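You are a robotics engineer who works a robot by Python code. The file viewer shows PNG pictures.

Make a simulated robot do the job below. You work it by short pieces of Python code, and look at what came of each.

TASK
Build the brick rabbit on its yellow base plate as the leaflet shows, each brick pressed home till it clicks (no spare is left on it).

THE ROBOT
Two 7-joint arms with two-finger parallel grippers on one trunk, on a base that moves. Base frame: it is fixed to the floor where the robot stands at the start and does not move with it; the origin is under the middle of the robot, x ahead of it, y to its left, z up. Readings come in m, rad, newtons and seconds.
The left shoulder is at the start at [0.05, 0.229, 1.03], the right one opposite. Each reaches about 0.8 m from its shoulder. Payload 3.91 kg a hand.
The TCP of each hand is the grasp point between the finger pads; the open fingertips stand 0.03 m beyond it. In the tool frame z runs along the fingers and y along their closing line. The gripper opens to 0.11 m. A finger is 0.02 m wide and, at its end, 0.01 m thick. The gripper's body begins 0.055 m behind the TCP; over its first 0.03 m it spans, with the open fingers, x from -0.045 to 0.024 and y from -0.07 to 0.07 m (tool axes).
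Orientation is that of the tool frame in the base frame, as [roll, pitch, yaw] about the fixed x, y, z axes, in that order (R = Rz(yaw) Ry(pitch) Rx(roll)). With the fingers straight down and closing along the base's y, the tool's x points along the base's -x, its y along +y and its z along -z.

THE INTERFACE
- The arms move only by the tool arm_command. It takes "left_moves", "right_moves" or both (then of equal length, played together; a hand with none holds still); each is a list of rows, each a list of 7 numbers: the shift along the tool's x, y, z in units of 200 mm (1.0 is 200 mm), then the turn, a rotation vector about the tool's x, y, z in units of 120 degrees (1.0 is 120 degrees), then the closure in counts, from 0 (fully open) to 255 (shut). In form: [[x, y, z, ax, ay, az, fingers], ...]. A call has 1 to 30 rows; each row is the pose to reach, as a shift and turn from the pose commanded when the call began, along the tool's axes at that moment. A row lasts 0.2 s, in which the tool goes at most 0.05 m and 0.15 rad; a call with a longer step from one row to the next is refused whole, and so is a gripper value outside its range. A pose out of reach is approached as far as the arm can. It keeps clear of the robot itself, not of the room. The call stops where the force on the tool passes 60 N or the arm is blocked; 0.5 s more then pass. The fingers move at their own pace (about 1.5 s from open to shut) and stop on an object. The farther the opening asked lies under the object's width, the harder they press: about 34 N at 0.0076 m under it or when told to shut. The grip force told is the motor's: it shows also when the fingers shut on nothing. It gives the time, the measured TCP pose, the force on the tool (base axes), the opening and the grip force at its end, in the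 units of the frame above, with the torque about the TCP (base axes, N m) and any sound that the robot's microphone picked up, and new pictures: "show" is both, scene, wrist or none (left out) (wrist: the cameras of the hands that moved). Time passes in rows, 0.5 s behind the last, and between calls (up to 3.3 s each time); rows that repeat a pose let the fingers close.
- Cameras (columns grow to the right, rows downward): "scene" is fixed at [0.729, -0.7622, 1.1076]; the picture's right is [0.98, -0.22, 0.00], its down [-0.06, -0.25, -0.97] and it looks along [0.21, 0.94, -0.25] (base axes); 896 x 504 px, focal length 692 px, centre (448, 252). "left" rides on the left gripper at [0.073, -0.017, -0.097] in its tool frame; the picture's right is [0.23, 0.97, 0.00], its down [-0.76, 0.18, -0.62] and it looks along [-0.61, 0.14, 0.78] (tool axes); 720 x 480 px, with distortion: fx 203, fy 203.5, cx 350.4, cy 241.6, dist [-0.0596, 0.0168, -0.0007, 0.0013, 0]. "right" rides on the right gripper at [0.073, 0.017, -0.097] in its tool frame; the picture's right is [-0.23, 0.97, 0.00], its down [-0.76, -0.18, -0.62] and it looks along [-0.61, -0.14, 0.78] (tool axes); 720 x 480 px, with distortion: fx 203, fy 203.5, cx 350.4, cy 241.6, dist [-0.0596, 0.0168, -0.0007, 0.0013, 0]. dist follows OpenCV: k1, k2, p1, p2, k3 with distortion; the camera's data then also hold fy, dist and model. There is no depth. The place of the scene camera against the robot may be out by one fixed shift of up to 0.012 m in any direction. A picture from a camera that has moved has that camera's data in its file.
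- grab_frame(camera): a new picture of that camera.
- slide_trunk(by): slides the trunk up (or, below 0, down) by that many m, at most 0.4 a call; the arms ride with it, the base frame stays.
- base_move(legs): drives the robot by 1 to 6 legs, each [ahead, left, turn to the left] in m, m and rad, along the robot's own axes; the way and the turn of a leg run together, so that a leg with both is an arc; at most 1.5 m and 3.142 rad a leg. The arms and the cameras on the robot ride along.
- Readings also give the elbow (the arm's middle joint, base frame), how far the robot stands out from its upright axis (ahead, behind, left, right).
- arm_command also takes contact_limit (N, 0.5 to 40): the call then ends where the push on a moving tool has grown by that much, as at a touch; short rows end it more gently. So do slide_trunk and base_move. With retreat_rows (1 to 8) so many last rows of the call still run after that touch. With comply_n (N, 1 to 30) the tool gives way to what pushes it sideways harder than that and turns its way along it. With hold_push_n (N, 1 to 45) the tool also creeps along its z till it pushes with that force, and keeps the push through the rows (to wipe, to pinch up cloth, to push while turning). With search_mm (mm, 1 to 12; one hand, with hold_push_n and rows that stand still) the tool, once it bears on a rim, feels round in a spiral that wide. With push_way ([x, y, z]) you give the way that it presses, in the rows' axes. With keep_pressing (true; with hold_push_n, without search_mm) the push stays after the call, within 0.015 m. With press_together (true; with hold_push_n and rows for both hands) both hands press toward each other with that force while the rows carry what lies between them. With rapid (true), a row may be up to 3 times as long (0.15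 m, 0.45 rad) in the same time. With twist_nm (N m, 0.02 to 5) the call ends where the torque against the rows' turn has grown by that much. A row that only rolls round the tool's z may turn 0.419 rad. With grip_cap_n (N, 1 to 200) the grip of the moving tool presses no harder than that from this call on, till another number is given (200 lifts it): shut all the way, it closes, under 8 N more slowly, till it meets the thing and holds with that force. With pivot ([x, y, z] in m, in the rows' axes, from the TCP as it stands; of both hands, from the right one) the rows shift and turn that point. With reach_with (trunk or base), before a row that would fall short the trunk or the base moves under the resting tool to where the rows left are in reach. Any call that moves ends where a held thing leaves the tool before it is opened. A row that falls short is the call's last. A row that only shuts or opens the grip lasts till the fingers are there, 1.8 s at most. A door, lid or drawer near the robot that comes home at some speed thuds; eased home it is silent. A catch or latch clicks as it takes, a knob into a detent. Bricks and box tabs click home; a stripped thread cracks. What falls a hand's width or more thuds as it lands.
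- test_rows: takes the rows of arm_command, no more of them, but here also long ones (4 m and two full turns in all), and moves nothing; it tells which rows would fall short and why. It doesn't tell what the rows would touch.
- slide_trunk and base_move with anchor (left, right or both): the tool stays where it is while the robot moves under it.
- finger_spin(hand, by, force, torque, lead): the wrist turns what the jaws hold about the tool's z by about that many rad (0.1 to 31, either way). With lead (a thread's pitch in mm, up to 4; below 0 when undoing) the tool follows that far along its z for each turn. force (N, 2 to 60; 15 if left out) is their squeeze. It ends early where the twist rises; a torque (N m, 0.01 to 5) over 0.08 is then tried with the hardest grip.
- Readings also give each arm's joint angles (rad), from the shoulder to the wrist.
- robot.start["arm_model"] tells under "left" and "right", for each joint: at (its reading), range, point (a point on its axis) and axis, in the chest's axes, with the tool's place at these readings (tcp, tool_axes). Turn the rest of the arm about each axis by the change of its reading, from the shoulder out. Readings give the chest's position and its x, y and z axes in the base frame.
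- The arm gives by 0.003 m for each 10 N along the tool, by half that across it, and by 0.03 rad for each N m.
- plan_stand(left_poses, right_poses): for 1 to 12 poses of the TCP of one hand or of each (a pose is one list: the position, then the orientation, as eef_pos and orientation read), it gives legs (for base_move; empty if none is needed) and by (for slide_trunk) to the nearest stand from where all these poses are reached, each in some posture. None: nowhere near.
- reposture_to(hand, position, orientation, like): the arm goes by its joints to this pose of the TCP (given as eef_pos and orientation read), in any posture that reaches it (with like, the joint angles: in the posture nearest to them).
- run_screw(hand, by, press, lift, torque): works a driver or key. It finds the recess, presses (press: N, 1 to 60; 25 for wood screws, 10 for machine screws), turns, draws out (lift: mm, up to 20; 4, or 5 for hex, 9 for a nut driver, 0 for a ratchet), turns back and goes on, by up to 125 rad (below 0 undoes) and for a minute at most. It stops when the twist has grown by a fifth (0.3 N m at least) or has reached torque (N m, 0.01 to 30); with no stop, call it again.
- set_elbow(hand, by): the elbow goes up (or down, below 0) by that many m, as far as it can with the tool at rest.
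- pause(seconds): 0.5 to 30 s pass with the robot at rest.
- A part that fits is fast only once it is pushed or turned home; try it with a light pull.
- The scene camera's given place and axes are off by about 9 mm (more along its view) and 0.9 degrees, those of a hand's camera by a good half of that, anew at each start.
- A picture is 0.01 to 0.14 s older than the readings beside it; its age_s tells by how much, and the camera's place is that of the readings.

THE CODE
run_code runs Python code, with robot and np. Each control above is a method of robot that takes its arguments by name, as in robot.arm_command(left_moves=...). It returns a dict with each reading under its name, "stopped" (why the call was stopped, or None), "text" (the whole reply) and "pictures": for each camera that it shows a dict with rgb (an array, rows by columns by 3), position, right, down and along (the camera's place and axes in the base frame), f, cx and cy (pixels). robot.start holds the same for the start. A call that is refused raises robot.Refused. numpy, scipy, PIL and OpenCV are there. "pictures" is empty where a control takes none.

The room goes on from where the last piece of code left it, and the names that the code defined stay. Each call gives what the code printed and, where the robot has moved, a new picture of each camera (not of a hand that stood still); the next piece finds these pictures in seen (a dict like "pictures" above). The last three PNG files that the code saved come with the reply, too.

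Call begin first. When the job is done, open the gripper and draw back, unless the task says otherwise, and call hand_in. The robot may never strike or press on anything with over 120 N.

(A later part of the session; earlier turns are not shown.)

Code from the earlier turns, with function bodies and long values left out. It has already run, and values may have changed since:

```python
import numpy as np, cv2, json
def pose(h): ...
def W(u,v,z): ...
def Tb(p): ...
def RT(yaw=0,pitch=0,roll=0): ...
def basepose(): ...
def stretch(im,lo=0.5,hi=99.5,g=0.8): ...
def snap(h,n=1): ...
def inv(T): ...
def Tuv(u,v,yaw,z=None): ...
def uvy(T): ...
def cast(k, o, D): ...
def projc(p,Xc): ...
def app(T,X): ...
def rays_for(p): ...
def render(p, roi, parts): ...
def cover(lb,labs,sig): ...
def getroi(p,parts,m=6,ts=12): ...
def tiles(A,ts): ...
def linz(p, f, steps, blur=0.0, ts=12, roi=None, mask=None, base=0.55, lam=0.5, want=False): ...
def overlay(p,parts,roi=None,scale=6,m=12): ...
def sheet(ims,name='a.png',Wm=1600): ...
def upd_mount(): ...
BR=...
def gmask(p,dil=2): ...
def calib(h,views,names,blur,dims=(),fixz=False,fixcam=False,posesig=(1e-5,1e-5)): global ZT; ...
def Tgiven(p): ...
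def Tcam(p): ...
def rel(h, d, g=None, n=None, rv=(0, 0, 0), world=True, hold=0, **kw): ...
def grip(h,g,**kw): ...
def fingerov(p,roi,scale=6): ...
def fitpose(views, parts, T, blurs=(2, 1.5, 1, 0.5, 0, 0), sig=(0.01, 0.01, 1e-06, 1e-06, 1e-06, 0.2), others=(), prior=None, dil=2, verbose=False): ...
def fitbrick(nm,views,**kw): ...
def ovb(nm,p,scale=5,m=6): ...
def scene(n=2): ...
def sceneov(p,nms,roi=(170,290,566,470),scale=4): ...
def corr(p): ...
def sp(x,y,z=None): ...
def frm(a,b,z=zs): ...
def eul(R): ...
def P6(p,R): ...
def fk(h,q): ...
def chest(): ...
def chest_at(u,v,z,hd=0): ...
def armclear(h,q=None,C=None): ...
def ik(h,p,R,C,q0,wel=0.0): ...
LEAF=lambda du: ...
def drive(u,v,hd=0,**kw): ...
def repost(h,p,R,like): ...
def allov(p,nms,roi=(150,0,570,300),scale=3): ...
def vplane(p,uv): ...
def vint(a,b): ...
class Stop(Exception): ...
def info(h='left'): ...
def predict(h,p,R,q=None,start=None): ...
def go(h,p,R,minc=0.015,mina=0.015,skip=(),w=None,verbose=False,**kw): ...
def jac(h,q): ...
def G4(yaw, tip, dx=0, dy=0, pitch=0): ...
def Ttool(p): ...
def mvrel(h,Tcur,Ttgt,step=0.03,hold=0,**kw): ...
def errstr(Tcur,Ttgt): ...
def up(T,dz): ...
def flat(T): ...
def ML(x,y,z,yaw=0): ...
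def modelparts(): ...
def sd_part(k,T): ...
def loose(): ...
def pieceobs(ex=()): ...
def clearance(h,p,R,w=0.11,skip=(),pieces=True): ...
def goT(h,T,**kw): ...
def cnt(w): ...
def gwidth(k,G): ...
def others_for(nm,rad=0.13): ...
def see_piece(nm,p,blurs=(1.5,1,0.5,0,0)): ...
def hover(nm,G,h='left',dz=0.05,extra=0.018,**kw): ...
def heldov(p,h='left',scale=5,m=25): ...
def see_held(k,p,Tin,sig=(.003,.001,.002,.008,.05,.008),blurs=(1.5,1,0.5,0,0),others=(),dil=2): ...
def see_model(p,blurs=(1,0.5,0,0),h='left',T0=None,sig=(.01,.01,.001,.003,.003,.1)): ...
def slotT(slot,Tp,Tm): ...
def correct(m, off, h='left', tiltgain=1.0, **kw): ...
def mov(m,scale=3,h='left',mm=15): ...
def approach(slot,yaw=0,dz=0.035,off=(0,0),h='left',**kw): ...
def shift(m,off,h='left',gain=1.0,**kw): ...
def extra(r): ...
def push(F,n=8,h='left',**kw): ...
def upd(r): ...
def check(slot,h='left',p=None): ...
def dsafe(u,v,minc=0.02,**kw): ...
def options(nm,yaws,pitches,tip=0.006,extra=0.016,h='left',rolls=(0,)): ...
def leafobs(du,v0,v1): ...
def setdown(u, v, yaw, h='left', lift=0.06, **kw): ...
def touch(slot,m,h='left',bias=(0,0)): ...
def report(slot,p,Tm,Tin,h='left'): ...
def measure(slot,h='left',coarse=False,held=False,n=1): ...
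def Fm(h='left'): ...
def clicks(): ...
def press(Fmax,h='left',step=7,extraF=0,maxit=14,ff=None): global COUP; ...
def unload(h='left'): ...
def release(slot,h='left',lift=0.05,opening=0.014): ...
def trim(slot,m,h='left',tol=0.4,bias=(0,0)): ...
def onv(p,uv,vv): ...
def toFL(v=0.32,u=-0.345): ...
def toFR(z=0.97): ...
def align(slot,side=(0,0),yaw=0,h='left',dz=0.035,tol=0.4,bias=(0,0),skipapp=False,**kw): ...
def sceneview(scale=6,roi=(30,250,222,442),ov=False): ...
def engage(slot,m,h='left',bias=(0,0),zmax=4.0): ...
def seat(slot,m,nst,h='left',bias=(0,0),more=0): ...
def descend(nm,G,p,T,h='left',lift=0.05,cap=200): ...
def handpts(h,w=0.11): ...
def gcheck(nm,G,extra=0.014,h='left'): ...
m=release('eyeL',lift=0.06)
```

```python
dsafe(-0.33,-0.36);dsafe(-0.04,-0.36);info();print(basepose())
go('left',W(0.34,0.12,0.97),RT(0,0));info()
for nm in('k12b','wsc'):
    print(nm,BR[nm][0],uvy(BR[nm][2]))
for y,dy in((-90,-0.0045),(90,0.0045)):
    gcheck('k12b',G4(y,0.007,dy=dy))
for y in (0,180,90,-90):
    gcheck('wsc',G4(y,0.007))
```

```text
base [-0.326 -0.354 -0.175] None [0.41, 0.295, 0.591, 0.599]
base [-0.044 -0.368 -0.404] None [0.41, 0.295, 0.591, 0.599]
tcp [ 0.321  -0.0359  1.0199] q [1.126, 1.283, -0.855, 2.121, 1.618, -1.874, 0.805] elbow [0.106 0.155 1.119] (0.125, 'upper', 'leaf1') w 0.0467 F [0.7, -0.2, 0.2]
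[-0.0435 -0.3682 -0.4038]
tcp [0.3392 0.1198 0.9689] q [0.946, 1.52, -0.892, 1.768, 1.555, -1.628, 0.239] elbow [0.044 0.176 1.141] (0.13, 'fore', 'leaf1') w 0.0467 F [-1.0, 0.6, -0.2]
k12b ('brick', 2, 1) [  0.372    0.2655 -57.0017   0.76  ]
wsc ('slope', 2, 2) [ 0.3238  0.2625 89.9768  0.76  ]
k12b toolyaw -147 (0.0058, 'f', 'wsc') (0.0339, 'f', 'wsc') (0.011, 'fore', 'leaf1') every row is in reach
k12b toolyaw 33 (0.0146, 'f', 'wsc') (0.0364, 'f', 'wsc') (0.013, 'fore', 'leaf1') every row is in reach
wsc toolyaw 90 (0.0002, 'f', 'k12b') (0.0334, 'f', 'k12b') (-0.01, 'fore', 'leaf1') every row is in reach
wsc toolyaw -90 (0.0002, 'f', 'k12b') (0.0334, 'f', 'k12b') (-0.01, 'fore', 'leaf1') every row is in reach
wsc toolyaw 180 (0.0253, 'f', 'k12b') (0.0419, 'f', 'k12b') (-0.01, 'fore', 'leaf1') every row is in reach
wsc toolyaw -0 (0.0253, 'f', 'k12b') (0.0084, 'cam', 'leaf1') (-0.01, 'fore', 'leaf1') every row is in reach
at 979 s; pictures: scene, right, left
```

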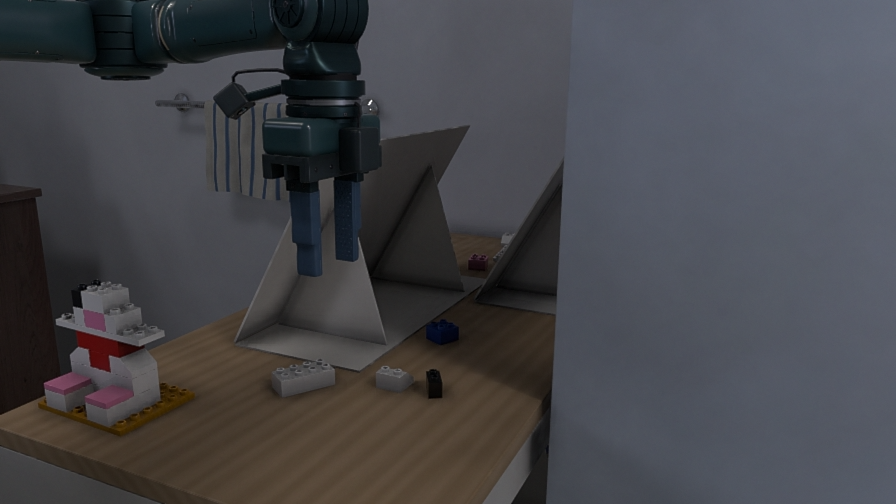

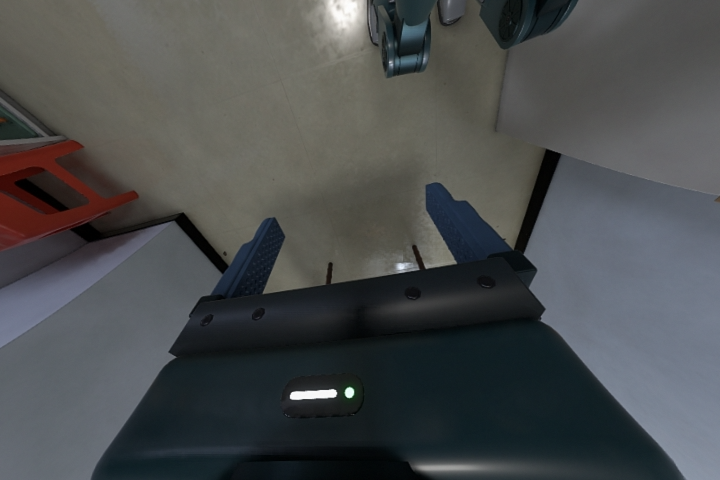

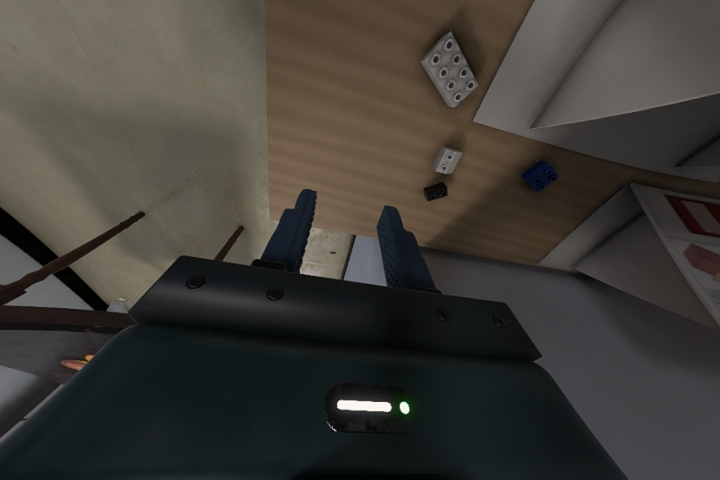

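```python
go('left',W(0.28,0.10,0.97),RT(0,0));
dsafe(0.07,-0.39);info();print(basepose())
for y,dy in((-90,-0.0045),(90,0.0045)):
    gcheck('k12b',G4(y,0.007,dy=dy))
for y in (0,180,90,-90):
    gcheck('wsc',G4(y,0.007))
```

```text
base [ 0.07  -0.389 -0.117] None [0.365, 0.295, 0.596, 0.599]
tcp [0.3911 0.0798 0.971 ] q [0.895, 1.744, -0.939, 2.021, 1.653, -1.491, 0.311] elbow [0.099 0.153 1.184] (0.159, 'fore', 'leaf1') w 0.0467 F [0.0, 0.6, 0.5]
[ 0.0697 -0.3886 -0.1174]
k12b toolyaw -147 (0.0058, 'f', 'wsc') (0.0339, 'f', 'wsc') (0.02, 'fore', 'leaf1') every row is in reach
k12b toolyaw 33 (0.0146, 'f', 'wsc') (0.0364, 'f', 'wsc') (0.022, 'fore', 'leaf1') every row is in reach
wsc toolyaw 90 (0.0002, 'f', 'k12b') (0.0334, 'f', 'k12b') (0.001, 'fore', 'leaf1') every row is in reach
wsc toolyaw -90 (0.0002, 'f', 'k12b') (0.0334, 'f', 'k12b') (0.001, 'fore', 'leaf1') every row is in reach
wsc toolyaw 180 (0.0253, 'f', 'k12b') (0.0419, 'f', 'k12b') (0.001, 'fore', 'leaf1') left hand would fall short: row 10, 11 (row 10: jo
wsc toolyaw -0 (0.0253, 'f', 'k12b') (0.0084, 'cam', 'leaf1') (0.001, 'fore', 'leaf1') every row is in reach
at 982 s; pictures: scene, right, left
```

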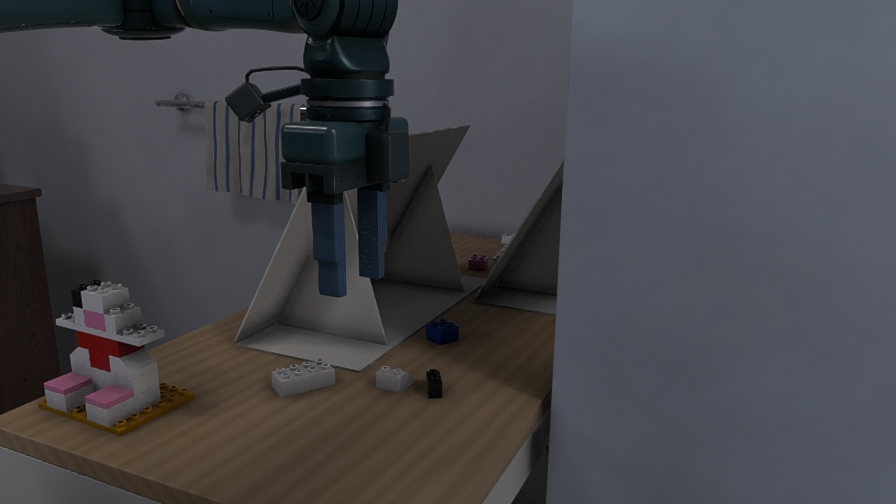

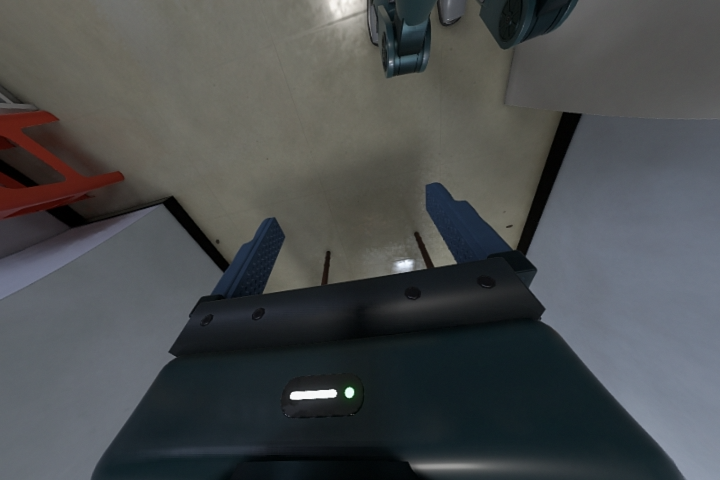

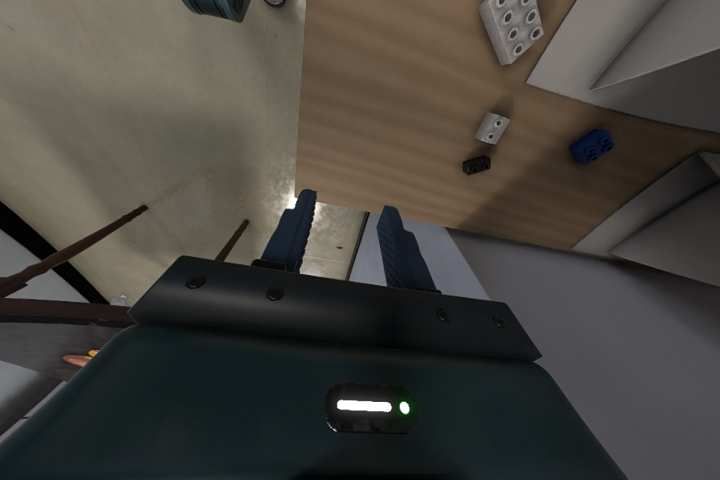

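```python
p=snap('left')
sheet([cv2.resize(stretch(p['rgb'][90:200,440:540],0,100,0.7),None,fx=6,fy=6,interpolation=cv2.INTER_CUBIC),sceneview(8,(360,345,460,410))])
```

```text
at 982 s; pictures: scene, a.png
```

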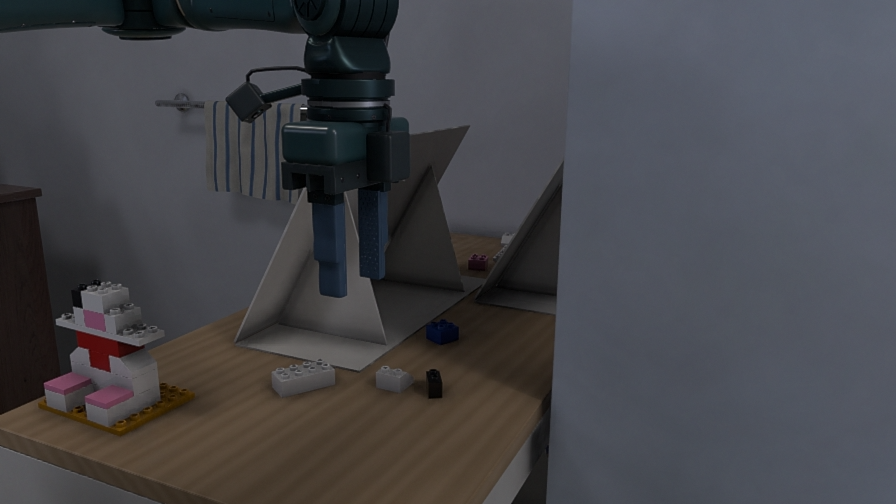

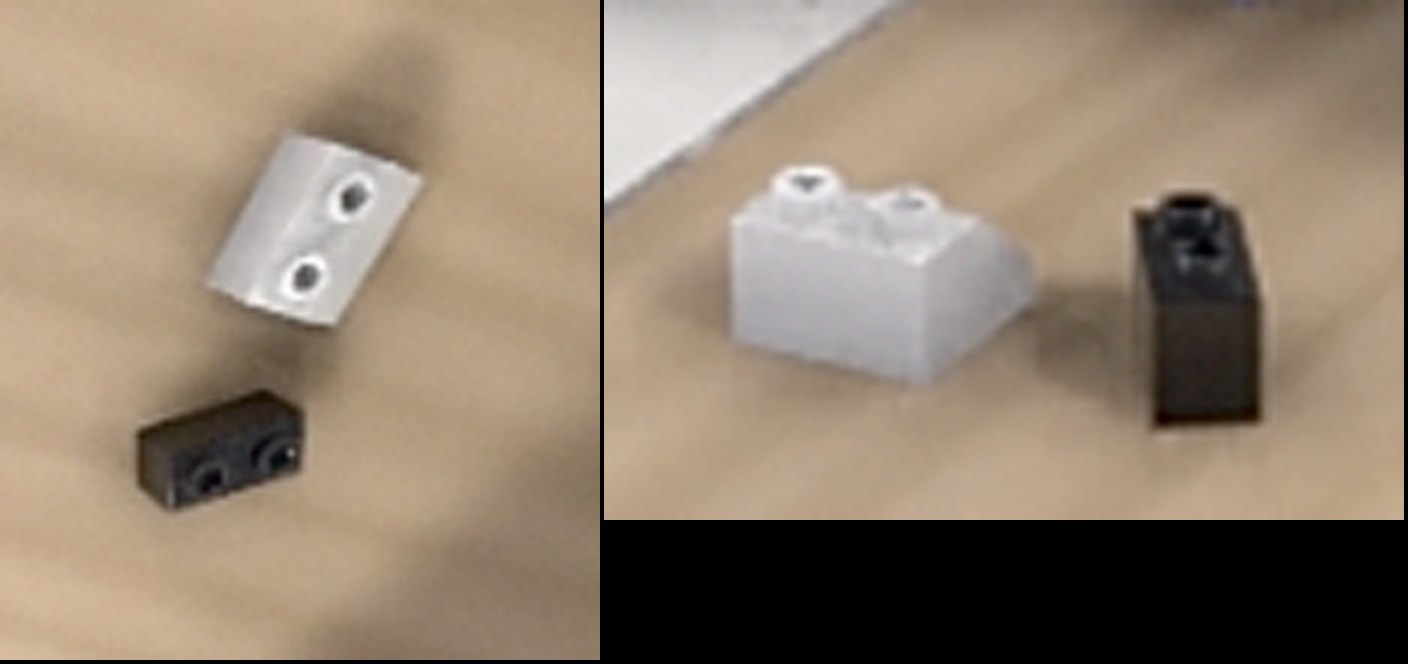

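```python
G=G4(90,0.007,dy=0.0045)
go('left',W(0.385,0.20,0.93),RT(33,0));info()
p,T=hover('k12b',G);info()
sheet([ovb(p,['k12b','wsc']) if False else overlay(p,[(BR['k12b'][0],0,inv(Tcam(p))@T),(BR['wsc'][0],1,inv(Tcam(p))@BR['wsc'][2])],scale=5,m=20)])
```

```text
tcp [0.3869 0.1994 0.9295] q [0.813, 1.765, -1.054, 1.637, 1.698, -1.339, 0.469] elbow [0.098 0.151 1.186] (0.097, 'fore', 'back') w 0.0467 F [-0.4, -0.2, 0.4]
grasp clearance (0.0145, 'f', 'wsc')
k12b was [  0.372    0.2655 -57.0017   0.76  ] now [  0.3699   0.2672 -57.566    0.76  ]
tcp [0.3741 0.2672 0.8473] q [0.724, 1.649, -1.196, 1.325, 1.751, -1.133, 0.232] elbow [0.126 0.153 1.162] (0.036, 'fore', 'leaf1') w 0.0505 F [0.3, -0.2, 0.8]
at 985 s; pictures: scene, left, a.png
```

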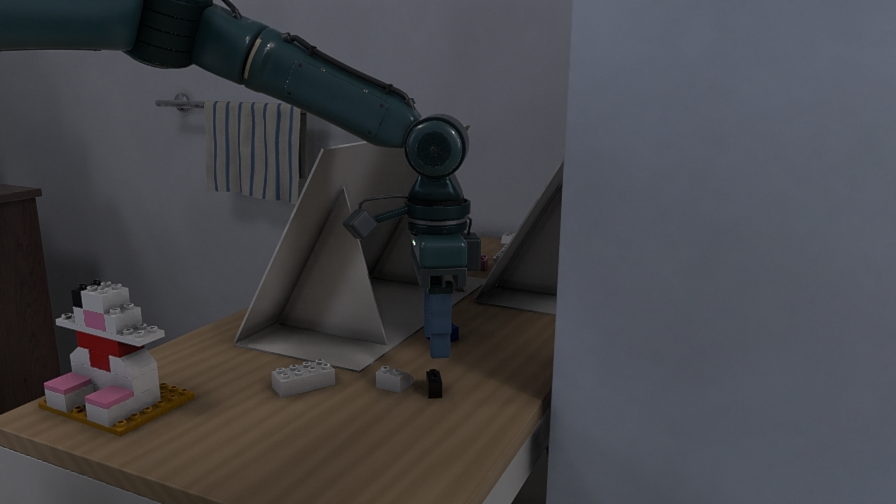

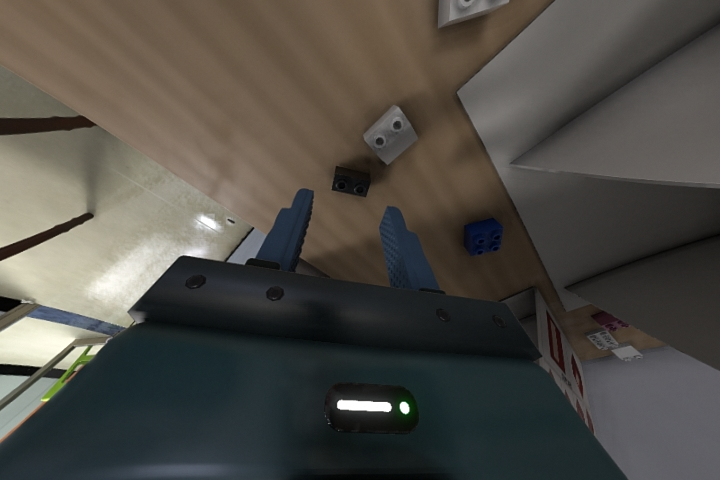

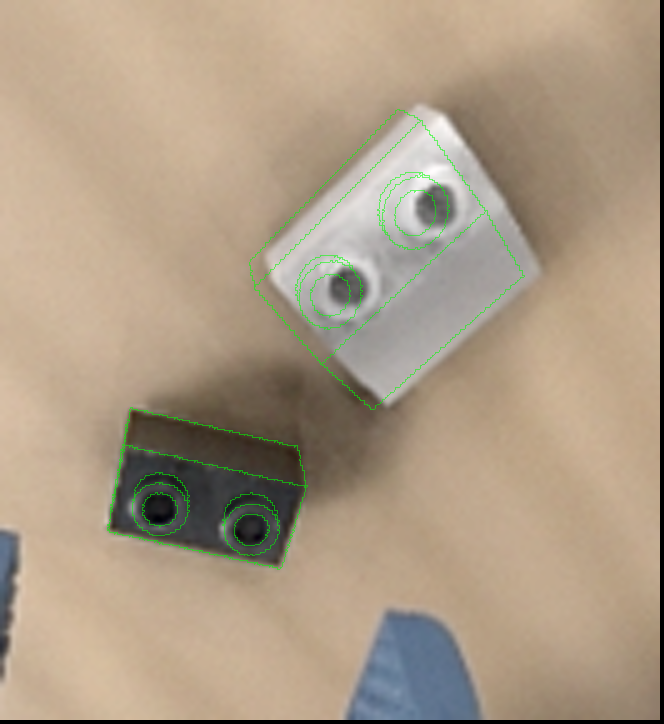

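```python
Tw=see_piece('wsc',p,(2,1.5,1,0.5,0,0));BR['wsc'][2]=Tuv(*uvy(Tw)[:3]);print(uvy(Tw))
p=descend('k12b',G,p,T,lift=0.06);info()
sheet([heldov(p)])
```

```text
[ 0.3212  0.2639 89.6056  0.7609]
  pick err d(mm) [-0.34 -0.34 -8.03] rot(deg) [-0.17 -0.09  0.44] z 0.7595
  pick err d(mm) [-0.34 -0.36 -0.73] rot(deg) [ 0.27  0.19 -0.3 ] z 0.7593
  gripped 0.0305 34.1 [0.2, 0.3, -0.3]
  in hand pre mm [-0.   -0.49 -0.46] deg [0. 0. 0.]
  in hand zfix mm [ 0.02 -0.5  -0.46] deg [-0.   -0.   -0.76]
  in hand free mm [-0.37  0.52 -2.44] deg [ 0.1   0.79 -0.19]
tcp [0.3738 0.2698 0.8559] q [0.717, 1.66, -1.166, 1.319, 1.765, -1.157, 0.209] elbow [0.123 0.152 1.163] (0.04, 'fore', 'leaf1') w 0.0305 F [-0.1, 1.4, 0.9]
at 992 s; pictures: scene, left, a.png
```

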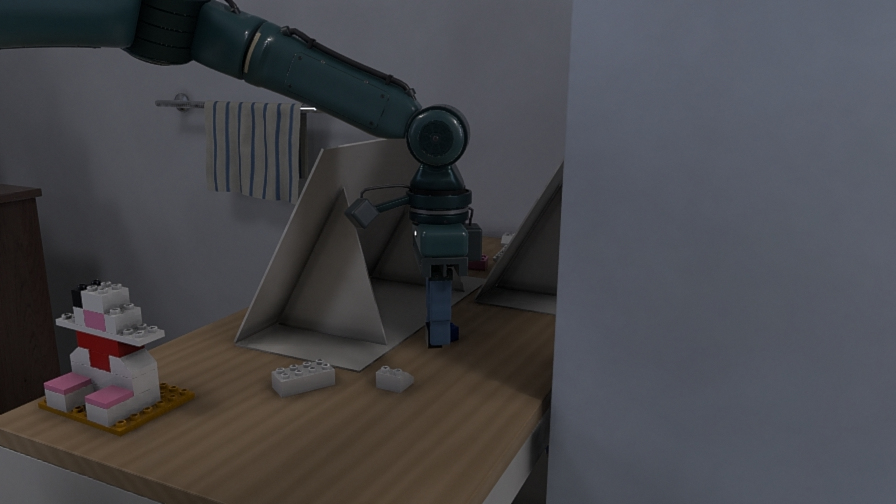

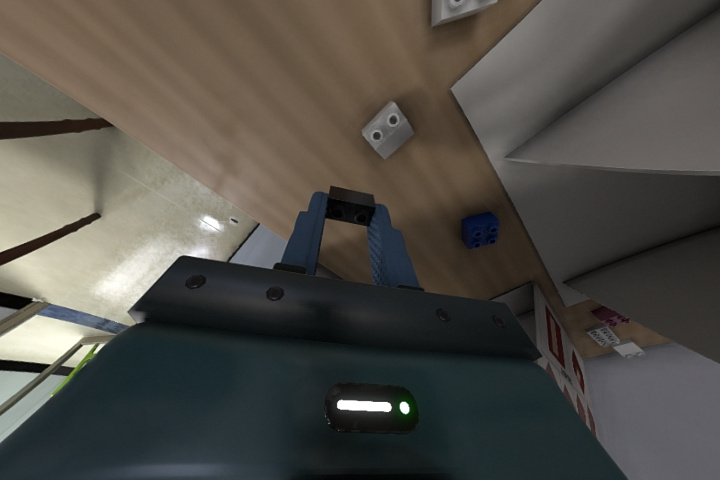

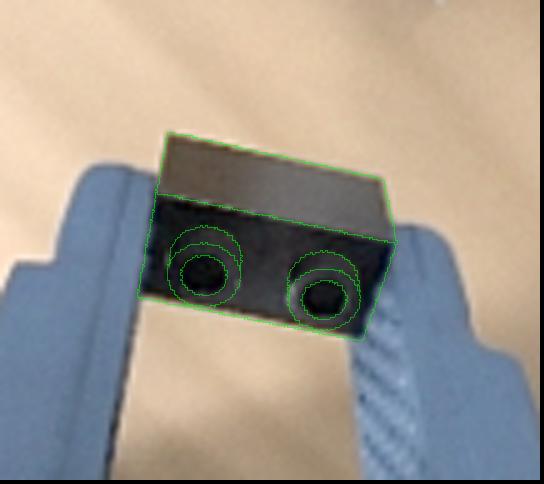

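```python
go('left',W(0.385,0.20,0.93),RT(33,0))
b=basepose();go('left',W(b[0]+0.35,b[1]+0.38,1.02),RT(0,0));info()
dsafe(-0.335,-0.365);dsafe(-0.335,-0.21);info();print(basepose())
m=align('eyeR',side=1,dz=0.045,minc=0.008,bias=(0.5,0.05))
sheet([mov(m),sceneview(4,(30,200,222,442))])
```

```text
tcp [ 0.4237 -0.0082  1.0186] q [0.995, 1.424, -0.756, 2.089, 1.623, -1.829, 0.642] elbow [0.179 0.148 1.131] (0.106, 'upper', 'leaf1') w 0.0305 F [-1.1, -0.5, 0.6]
base [-0.338 -0.356  0.055] None [0.399, 0.295, 0.599, 0.599]
base [-0.331 -0.217 -0.117] None [0.4, 0.295, 0.599, 0.6]
tcp [0.019  0.1628 1.0181] q [0.995, 1.426, -0.757, 2.089, 1.621, -1.829, 0.642] elbow [-0.225  0.319  1.133] (0.244, 'fore', 'leaf1') w 0.0305 F [-1.0, -0.3, -0.2]
[-0.3315 -0.2172 -0.1174]
  piece-slot mm [ 4.51  0.69 45.57] deg [-0.15  0.07  0.23] slip [0.03 0.01 0.  ] | plate [ 0.0761  0.0916 -1.7945  0.7606] F [0.1 0.1 0. ]
  piece-slot mm [ 1.88 -0.99  7.66] deg [-0.13 -0.05 -0.33] slip [ 0.25  0.01 -0.  ] | plate [ 0.0759  0.0922 -1.6258  0.7605] F [ 0.1 -0.1  0.2]
  piece-slot mm [1.01 0.09 6.19] deg [-0.12  0.08 -0.32] slip [ 0.22 -0.07  0.  ] | plate [ 0.0767  0.0919 -1.6932  0.761 ] F [-0.2  0.2  0.1]
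  piece-slot mm [0.98 0.23 5.21] deg [-0.27  0.07 -0.32] slip [ 0.23 -0.07 -0.  ] | plate [ 0.0765  0.0927 -1.6594  0.7611] F [ 0.2  0.1 -0.4]
  piece-slot mm [0.93 0.01 6.15] deg [-0.02  0.08 -0.27] slip [ 0.22 -0.06  0.  ] | plate [ 0.0759  0.0915 -1.7129  0.7608] F [ 0.2  0.4 -0.1]
  piece-slot mm [1.03 0.23 6.01] deg [-0.28  0.13 -0.28] slip [ 0.24 -0.07  0.  ] | plate [ 0.0758  0.0919 -1.7045  0.7609] F [ 0.2 -0.1 -0.2]
at 1008 s; pictures: scene, right, left, a.png
```

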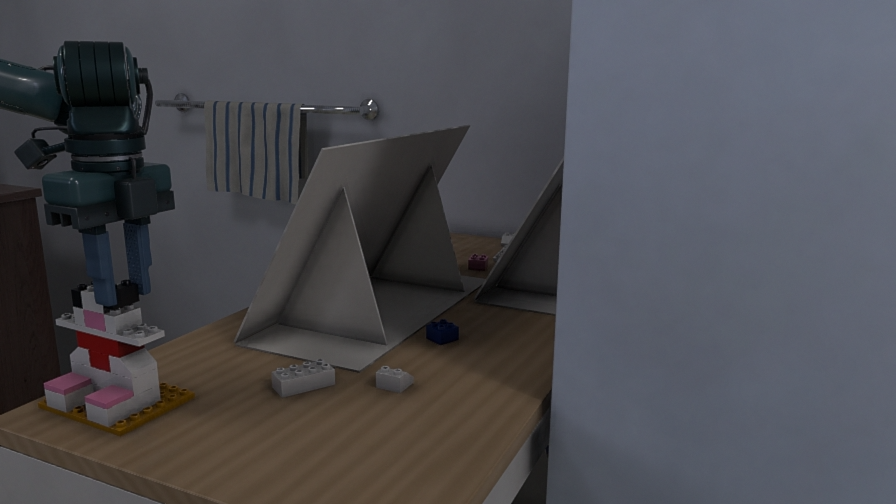

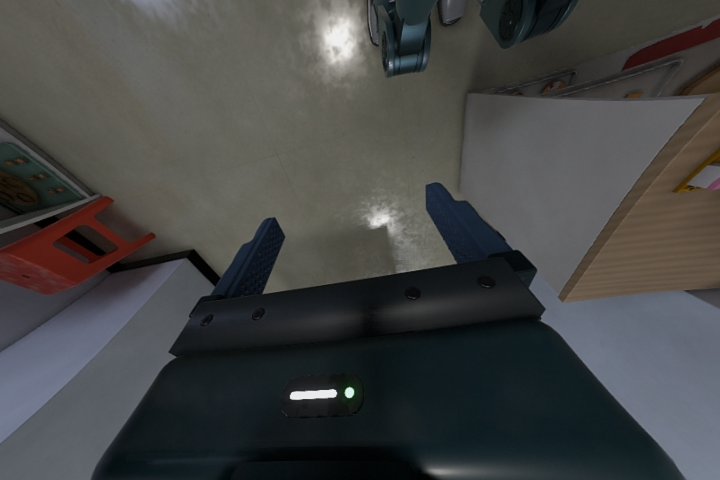

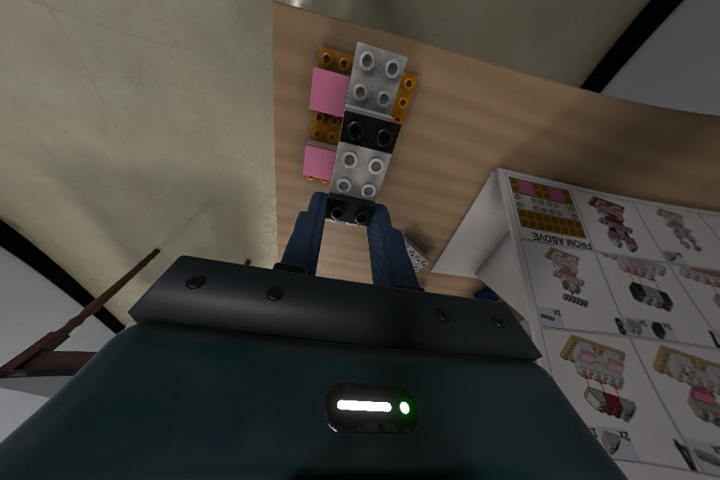

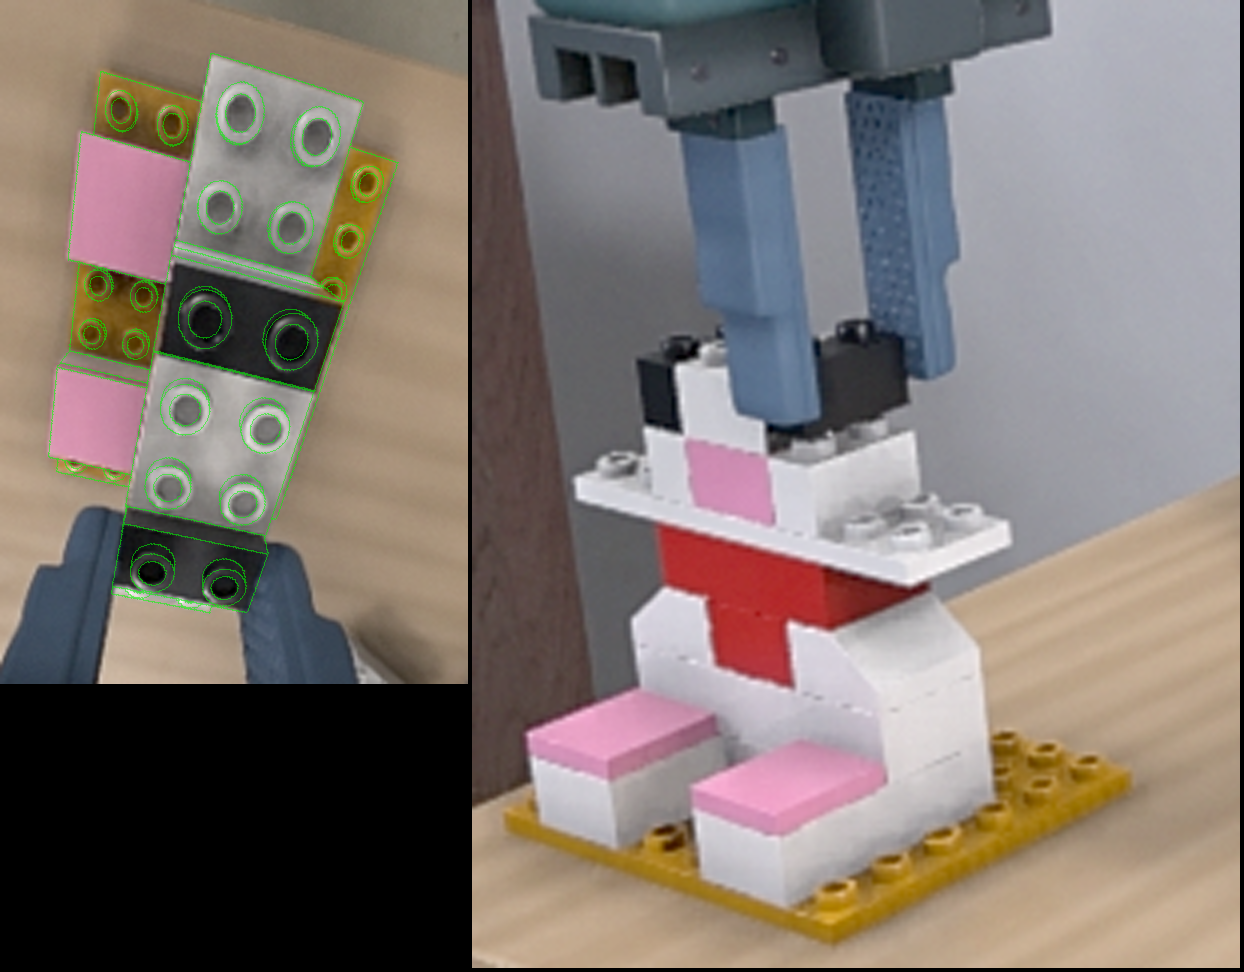

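```python
m=seat('eyeR',m,2,bias=(0.7,0.05))
sheet([mov(m),sceneview(4,(30,200,222,442))])
```

```text
STOP stopped in row 9 (left hand): the force on the tool changed by as much as was asked; the c [-0.2, -0.7, -0.2]
  piece-slot mm [0.53 0.16 2.03] deg [-0.21 -0.01 -0.56] slip [ 0.23 -0.07 -0.  ] | plate [ 0.0756  0.0921 -1.4006  0.7612] F [-0.3 -0.2  0.3]
   F [-0.1  0.2  2.7] T [ 0.03  0.02 -0.02] dz 0.0 cmd [ 0.   0.  -1.5]
   F [-0.1 -0.1  4.7] T [ 0.03 -0.01 -0.03] dz -0.3 cmd [ 0.  0. -3.]
   F [-0.1  0.4  4.8] T [0.01 0.02 0.  ] dz -1.6 cmd [ 0.   0.  -4.5]
  >> heard: click
   F [-0.2  0.7  6.5] T [0.   0.   0.03] dz -4.4 cmd [ 0.  0. -6.]
  piece-slot mm [ 0.73  0.13 -1.03] deg [-0.24 -0.09 -0.56] slip [ 0.2  -0.05  0.  ] | plate [ 0.0754  0.0919 -1.4456  0.7602] F [-0.2  0.3  6.5]
at 1016 s; pictures: scene, left, a.png
```

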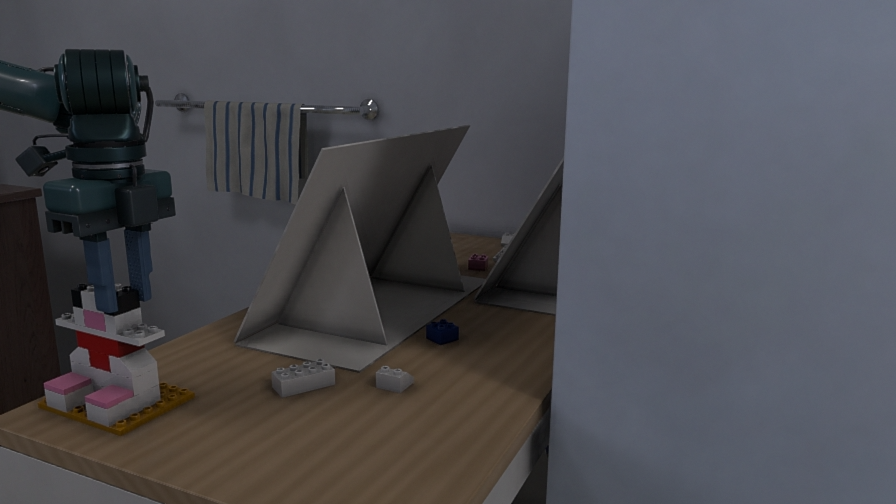

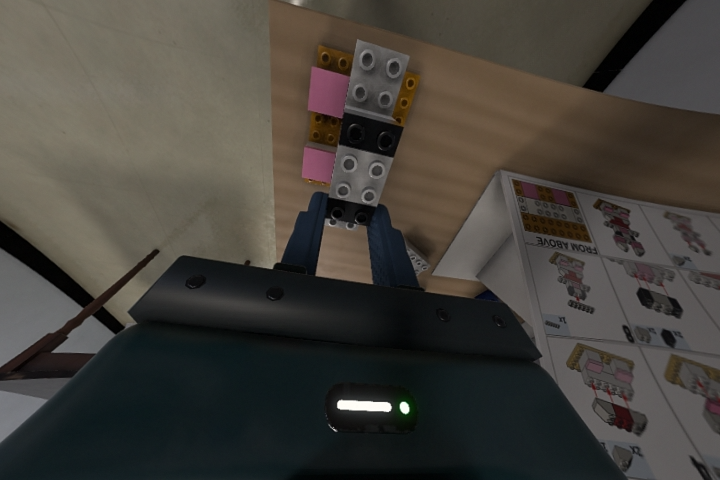

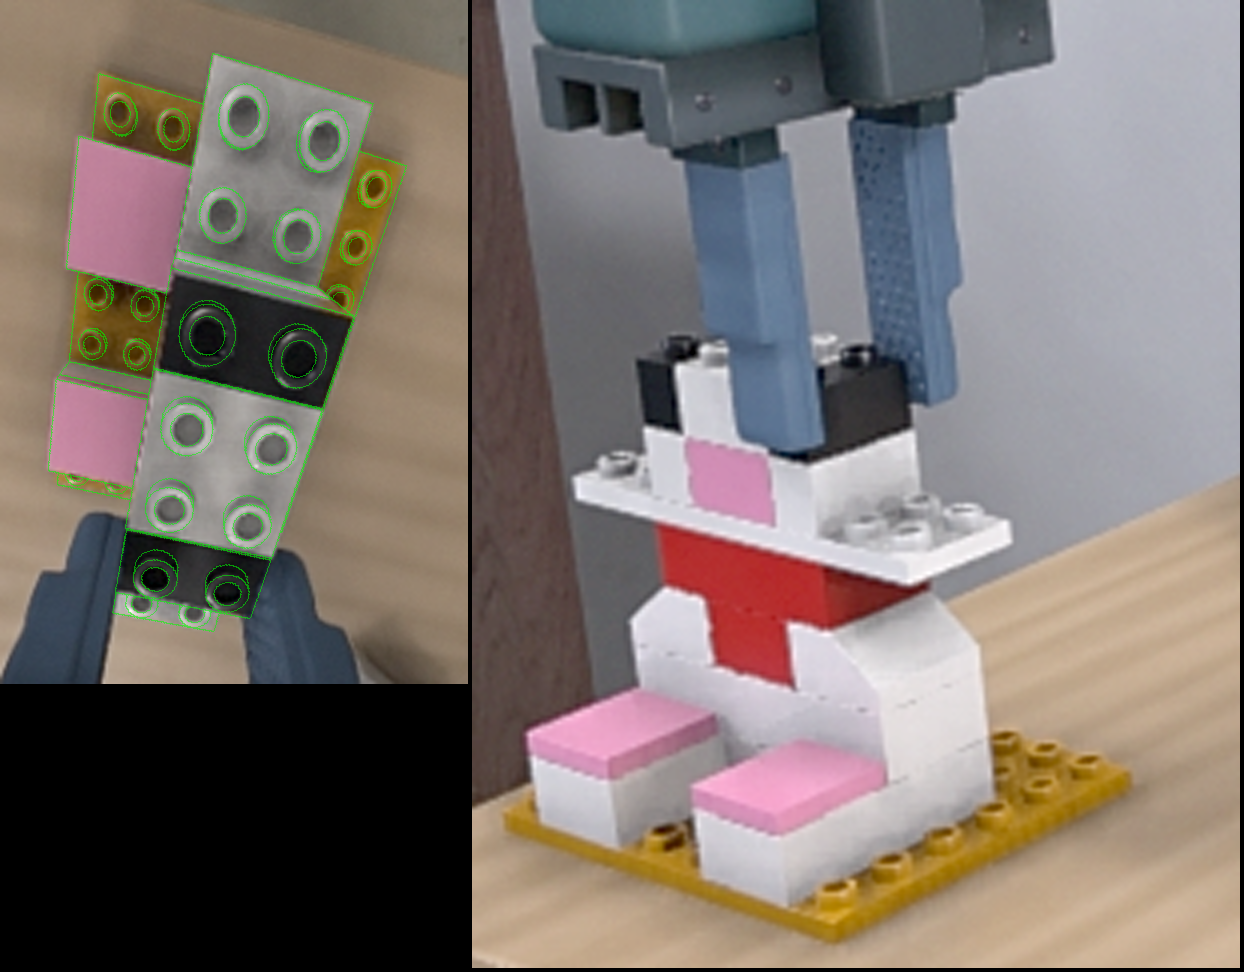

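```python
m=release('eyeR',lift=0.07)
go('left',W(0.03,0.14,1.02),RT(0,0));info()
a=sceneview(4,(30,200,222,442))
toFL(0.32)
go('left',W(0.06,0.80,0.93),RT(0,0));info()
p=snap('left')
for nm in('wp26','p22b','p22c','wsb'):
    T=see_piece(nm,p,(2,1.5,1,0.5,0,0));print(nm,BR[nm][0],uvy(BR[nm][2]),uvy(T))
for y in(0,180): gcheck('wp26',G4(y,0.0013))
for y in(0,90,180,-90): gcheck('p22c',G4(y,0.007))
for y in(0,90,180,-90): gcheck('wsb',G4(y,0.007))
for y in(0,90,180,-90): gcheck('p22b',G4(y,0.007))
sheet([a,overlay(p,[(BR[nm][0],i,inv(Tcam(p))@BR[nm][2]) for i,nm in enumerate(('wp26','p22b','p22c','wsb'))],scale=4,m=20)])
```

```text
unloaded [ 0.5 -0.3  0.3]
  opened 0.0464 [0.9, 0.0, 0.2]
  seated check eyeR mm [-0.06  0.27 -0.68] deg [0.72 0.75 0.49] plate [ 0.0751  0.0922 -1.4722  0.7604]
tcp [0.0308 0.1413 1.0203] q [1.054, 1.34, -0.792, 2.089, 1.609, -1.861, 0.707] elbow [-0.2    0.315  1.123] (0.247, 'fore', 'leaf1') w 0.0464 F [-0.1, 0.3, 0.0]
tcp [0.0187 0.1824 1.0205] q [1.009, 1.484, -0.782, 2.059, 1.637, -1.799, 0.571] elbow [-0.24   0.32   1.145] (0.24, 'fore', 'leaf1') w 0.0464 F [-0.6, 0.0, -1.1]
base [-0.344  0.314 -0.117] None [0.397, 0.295, 0.6, 0.6]
tcp [0.0055 0.7133 1.0198] q [1.011, 1.482, -0.782, 2.061, 1.637, -1.801, 0.574] elbow [-0.254  0.853  1.145] (0.044, 'upper', 'rail') w 0.0464 F [-1.1, 0.1, -0.2]
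tcp [0.0602 0.7996 0.9304] q [0.867, 1.412, -0.878, 1.677, 1.468, -1.583, 0.236] elbow [-0.236  0.847  1.12 ] (0.03, 'upper', 'rail') w 0.0464 F [-0.1, 0.3, -0.5]
wp26 ('plate', 6, 2) [  0.231   0.867 -83.048   0.76 ] [  0.2292   0.8653 -82.7922   0.7604]
p22b ('brick', 2, 2) [ 0.0277  0.9162 28.5254  0.76  ] [ 0.0282  0.9166 28.6304  0.7591]
p22c ('brick', 2, 2) [ 0.2116  0.7657 -1.7181  0.76  ] [0.2108 0.7668 4.159  0.7601]
wsb ('slope', 2, 2) [  0.2008   0.9442 -80.9112   0.76  ] [  0.2008   0.9442 -80.9112   0.76  ]
wp26 toolyaw -83 (0.0181, 'f', 'leaf2') (0.0278, 'cam', 'lwall') (0.025, 'upper', 'rail') left hand would fall short: row 5 (row 5: joint 4 
wp26 toolyaw 97 (0.0181, 'f', 'leaf2') (0.0411, 'f', 'leaf2') (0.025, 'upper', 'rail') left hand would fall short: row 6 (row 6: the arm 
p22c toolyaw -2 (0.0142, 'body', 'leaf1') (0.0112, 'body', 'leaf1') (0.022, 'fore', 'leaf1') every row is in reach
p22c toolyaw 88 (0.0176, 'cam', 'leaf1') (-0.0033, 'cam', 'leaf1') (0.022, 'fore', 'leaf1') every row is in reach
p22c toolyaw 178 (0.0142, 'body', 'leaf1') (0.0112, 'body', 'leaf1') (0.021, 'fore', 'leaf1') every row is in reach
p22c toolyaw -92 (0.0248, 'wrist', 'leaf1') (0.0244, 'body', 'leaf1') (0.022, 'fore', 'leaf1') every row is in reach
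wsb toolyaw -81 (-0.0492, 'cam', 'lwall') (-0.0492, 'cam', 'lwall') (0.025, 'upper', 'rail') left hand would fall short: row 5 (row 5: the arm 
wsb toolyaw 9 (-0.0085, 'body', 'lwall') (-0.0085, 'body', 'lwall') (0.023, 'upper', 'rail') left hand would fall short: row 3 (row 3: the arm 
wsb toolyaw 99 (0.0062, 'body', 'lwall') (0.0062, 'body', 'lwall') (0.025, 'upper', 'rail') left hand would fall short: row 5, 6 (row 5: the a
wsb toolyaw -171 (-0.0085, 'body', 'lwall') (-0.0085, 'body', 'lwall') (0.025, 'upper', 'rail') left hand would fall short: row 9, 10 (row 9: join
p22b toolyaw 29 (0.0158, 'body', 'lwall') (0.0158, 'body', 'lwall') (-0.015, 'fore', 'rail') every row is in reach
p22b toolyaw 119 (0.027, 'body', 'lwall') (0.027, 'body', 'lwall') (-0.015, 'fore', 'rail') every row is in reach
p22b toolyaw -151 (-0.0033, 'cam', 'lwall') (-0.0033, 'cam', 'lwall') (-0.015, 'fore', 'rail') every row is in reach
p22b toolyaw -61 (-0.0123, 'cam', 'lwall') (-0.0123, 'cam', 'lwall') (-0.015, 'fore', 'rail') every row is in reach
at 1032 s; pictures: scene, right, left, a.png
```

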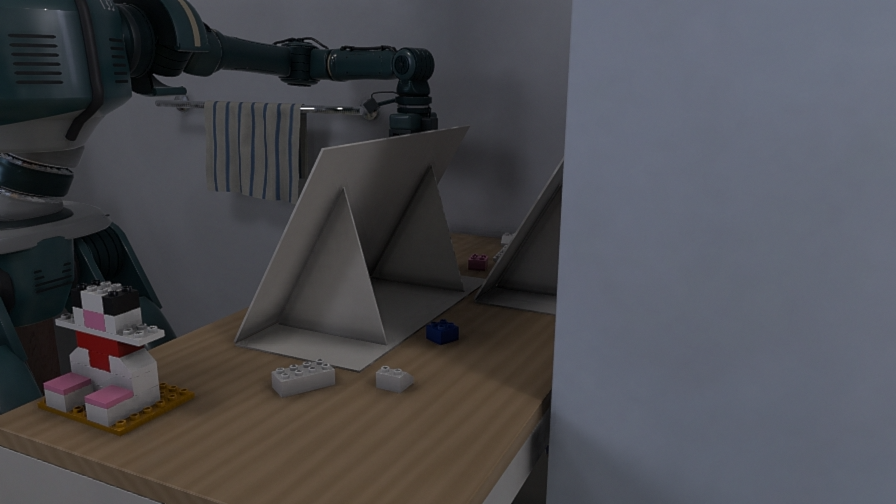

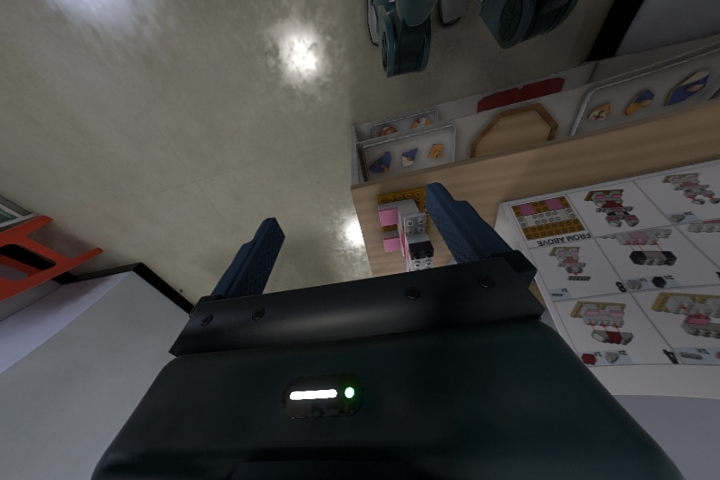

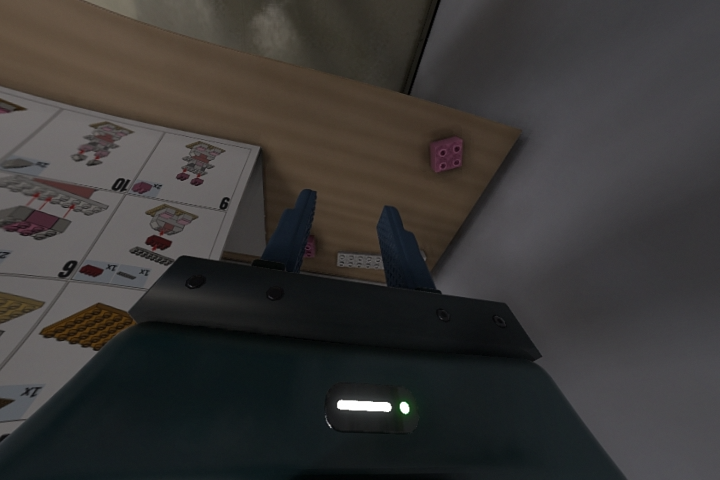

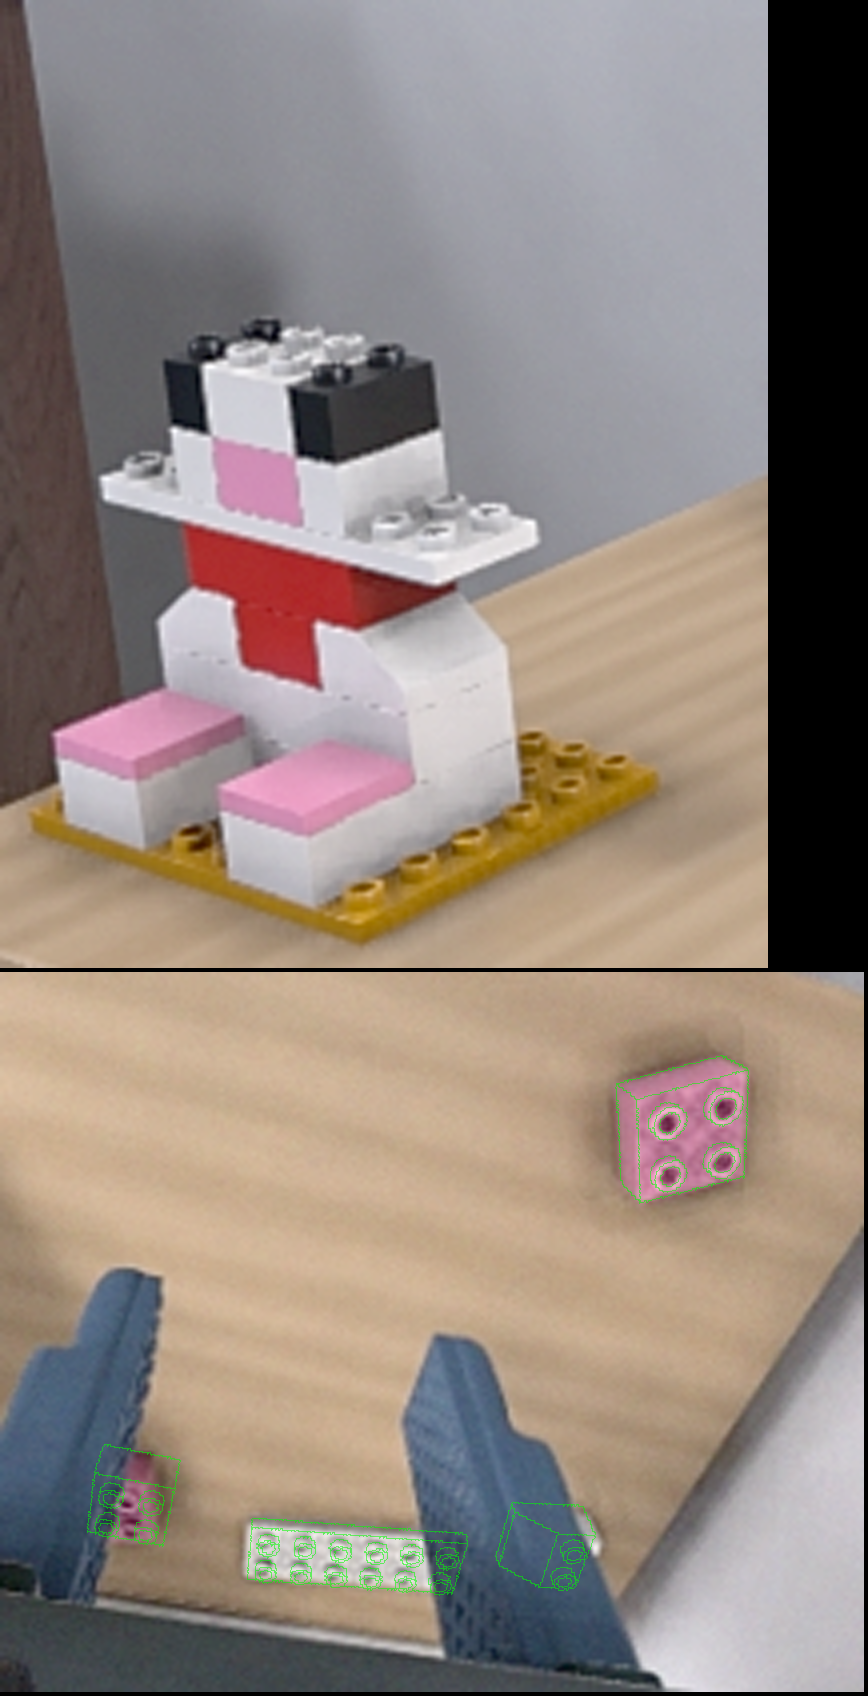

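```python
print(Tb(pose('right')[0]))
go('left',W(0.13,0.82,0.93),RT(20,0));info()
upd(robot.set_elbow(hand='left',by=0.04));info()
dsafe(-0.315,0.36);info()
p=snap('left')
for y in(0,180): gcheck('wp26',G4(y,0.0013))
for y in(180,): gcheck('wsb',G4(y,0.007))
```

```text
[-0.0831  0.0194  0.9989]
tcp [0.1285 0.8188 0.9309] q [1.007, 1.154, -0.859, 1.319, 1.314, -1.698, 0.426] elbow [-0.169  0.823  1.092] (0.037, 'upper', 'rail') w 0.0464 F [0.1, -0.1, 1.0]
tcp [0.1303 0.8193 0.9299] q [1.372, 1.218, -1.4, 1.318, 1.51, -1.539, 0.449] elbow [-0.169  0.831  1.129] (0.051, 'upper', 'rail') w 0.0464 F [0.0, -0.3, 0.1]
base [-0.313  0.366 -0.404] None [0.521, 0.295, 0.571, 0.599]
tcp [0.1594 0.8657 0.9296] q [1.37, 1.22, -1.398, 1.321, 1.51, -1.539, 0.449] elbow [-0.141  0.879  1.131] (0.022, 'upper', 'rail') w 0.0464 F [-0.9, -0.8, -0.5]
wp26 toolyaw -83 (0.0181, 'f', 'leaf2') (0.0278, 'cam', 'lwall') (0.019, 'upper', 'rail') every row is in reach
wp26 toolyaw 97 (0.0181, 'f', 'leaf2') (0.0411, 'f', 'leaf2') (0.018, 'upper', 'rail') every row is in reach
wsb toolyaw 99 (0.0062, 'body', 'lwall') (0.0062, 'body', 'lwall') (0.008, 'fore', 'lwall') every row is in reach
at 1036 s; pictures: scene, right, left
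```

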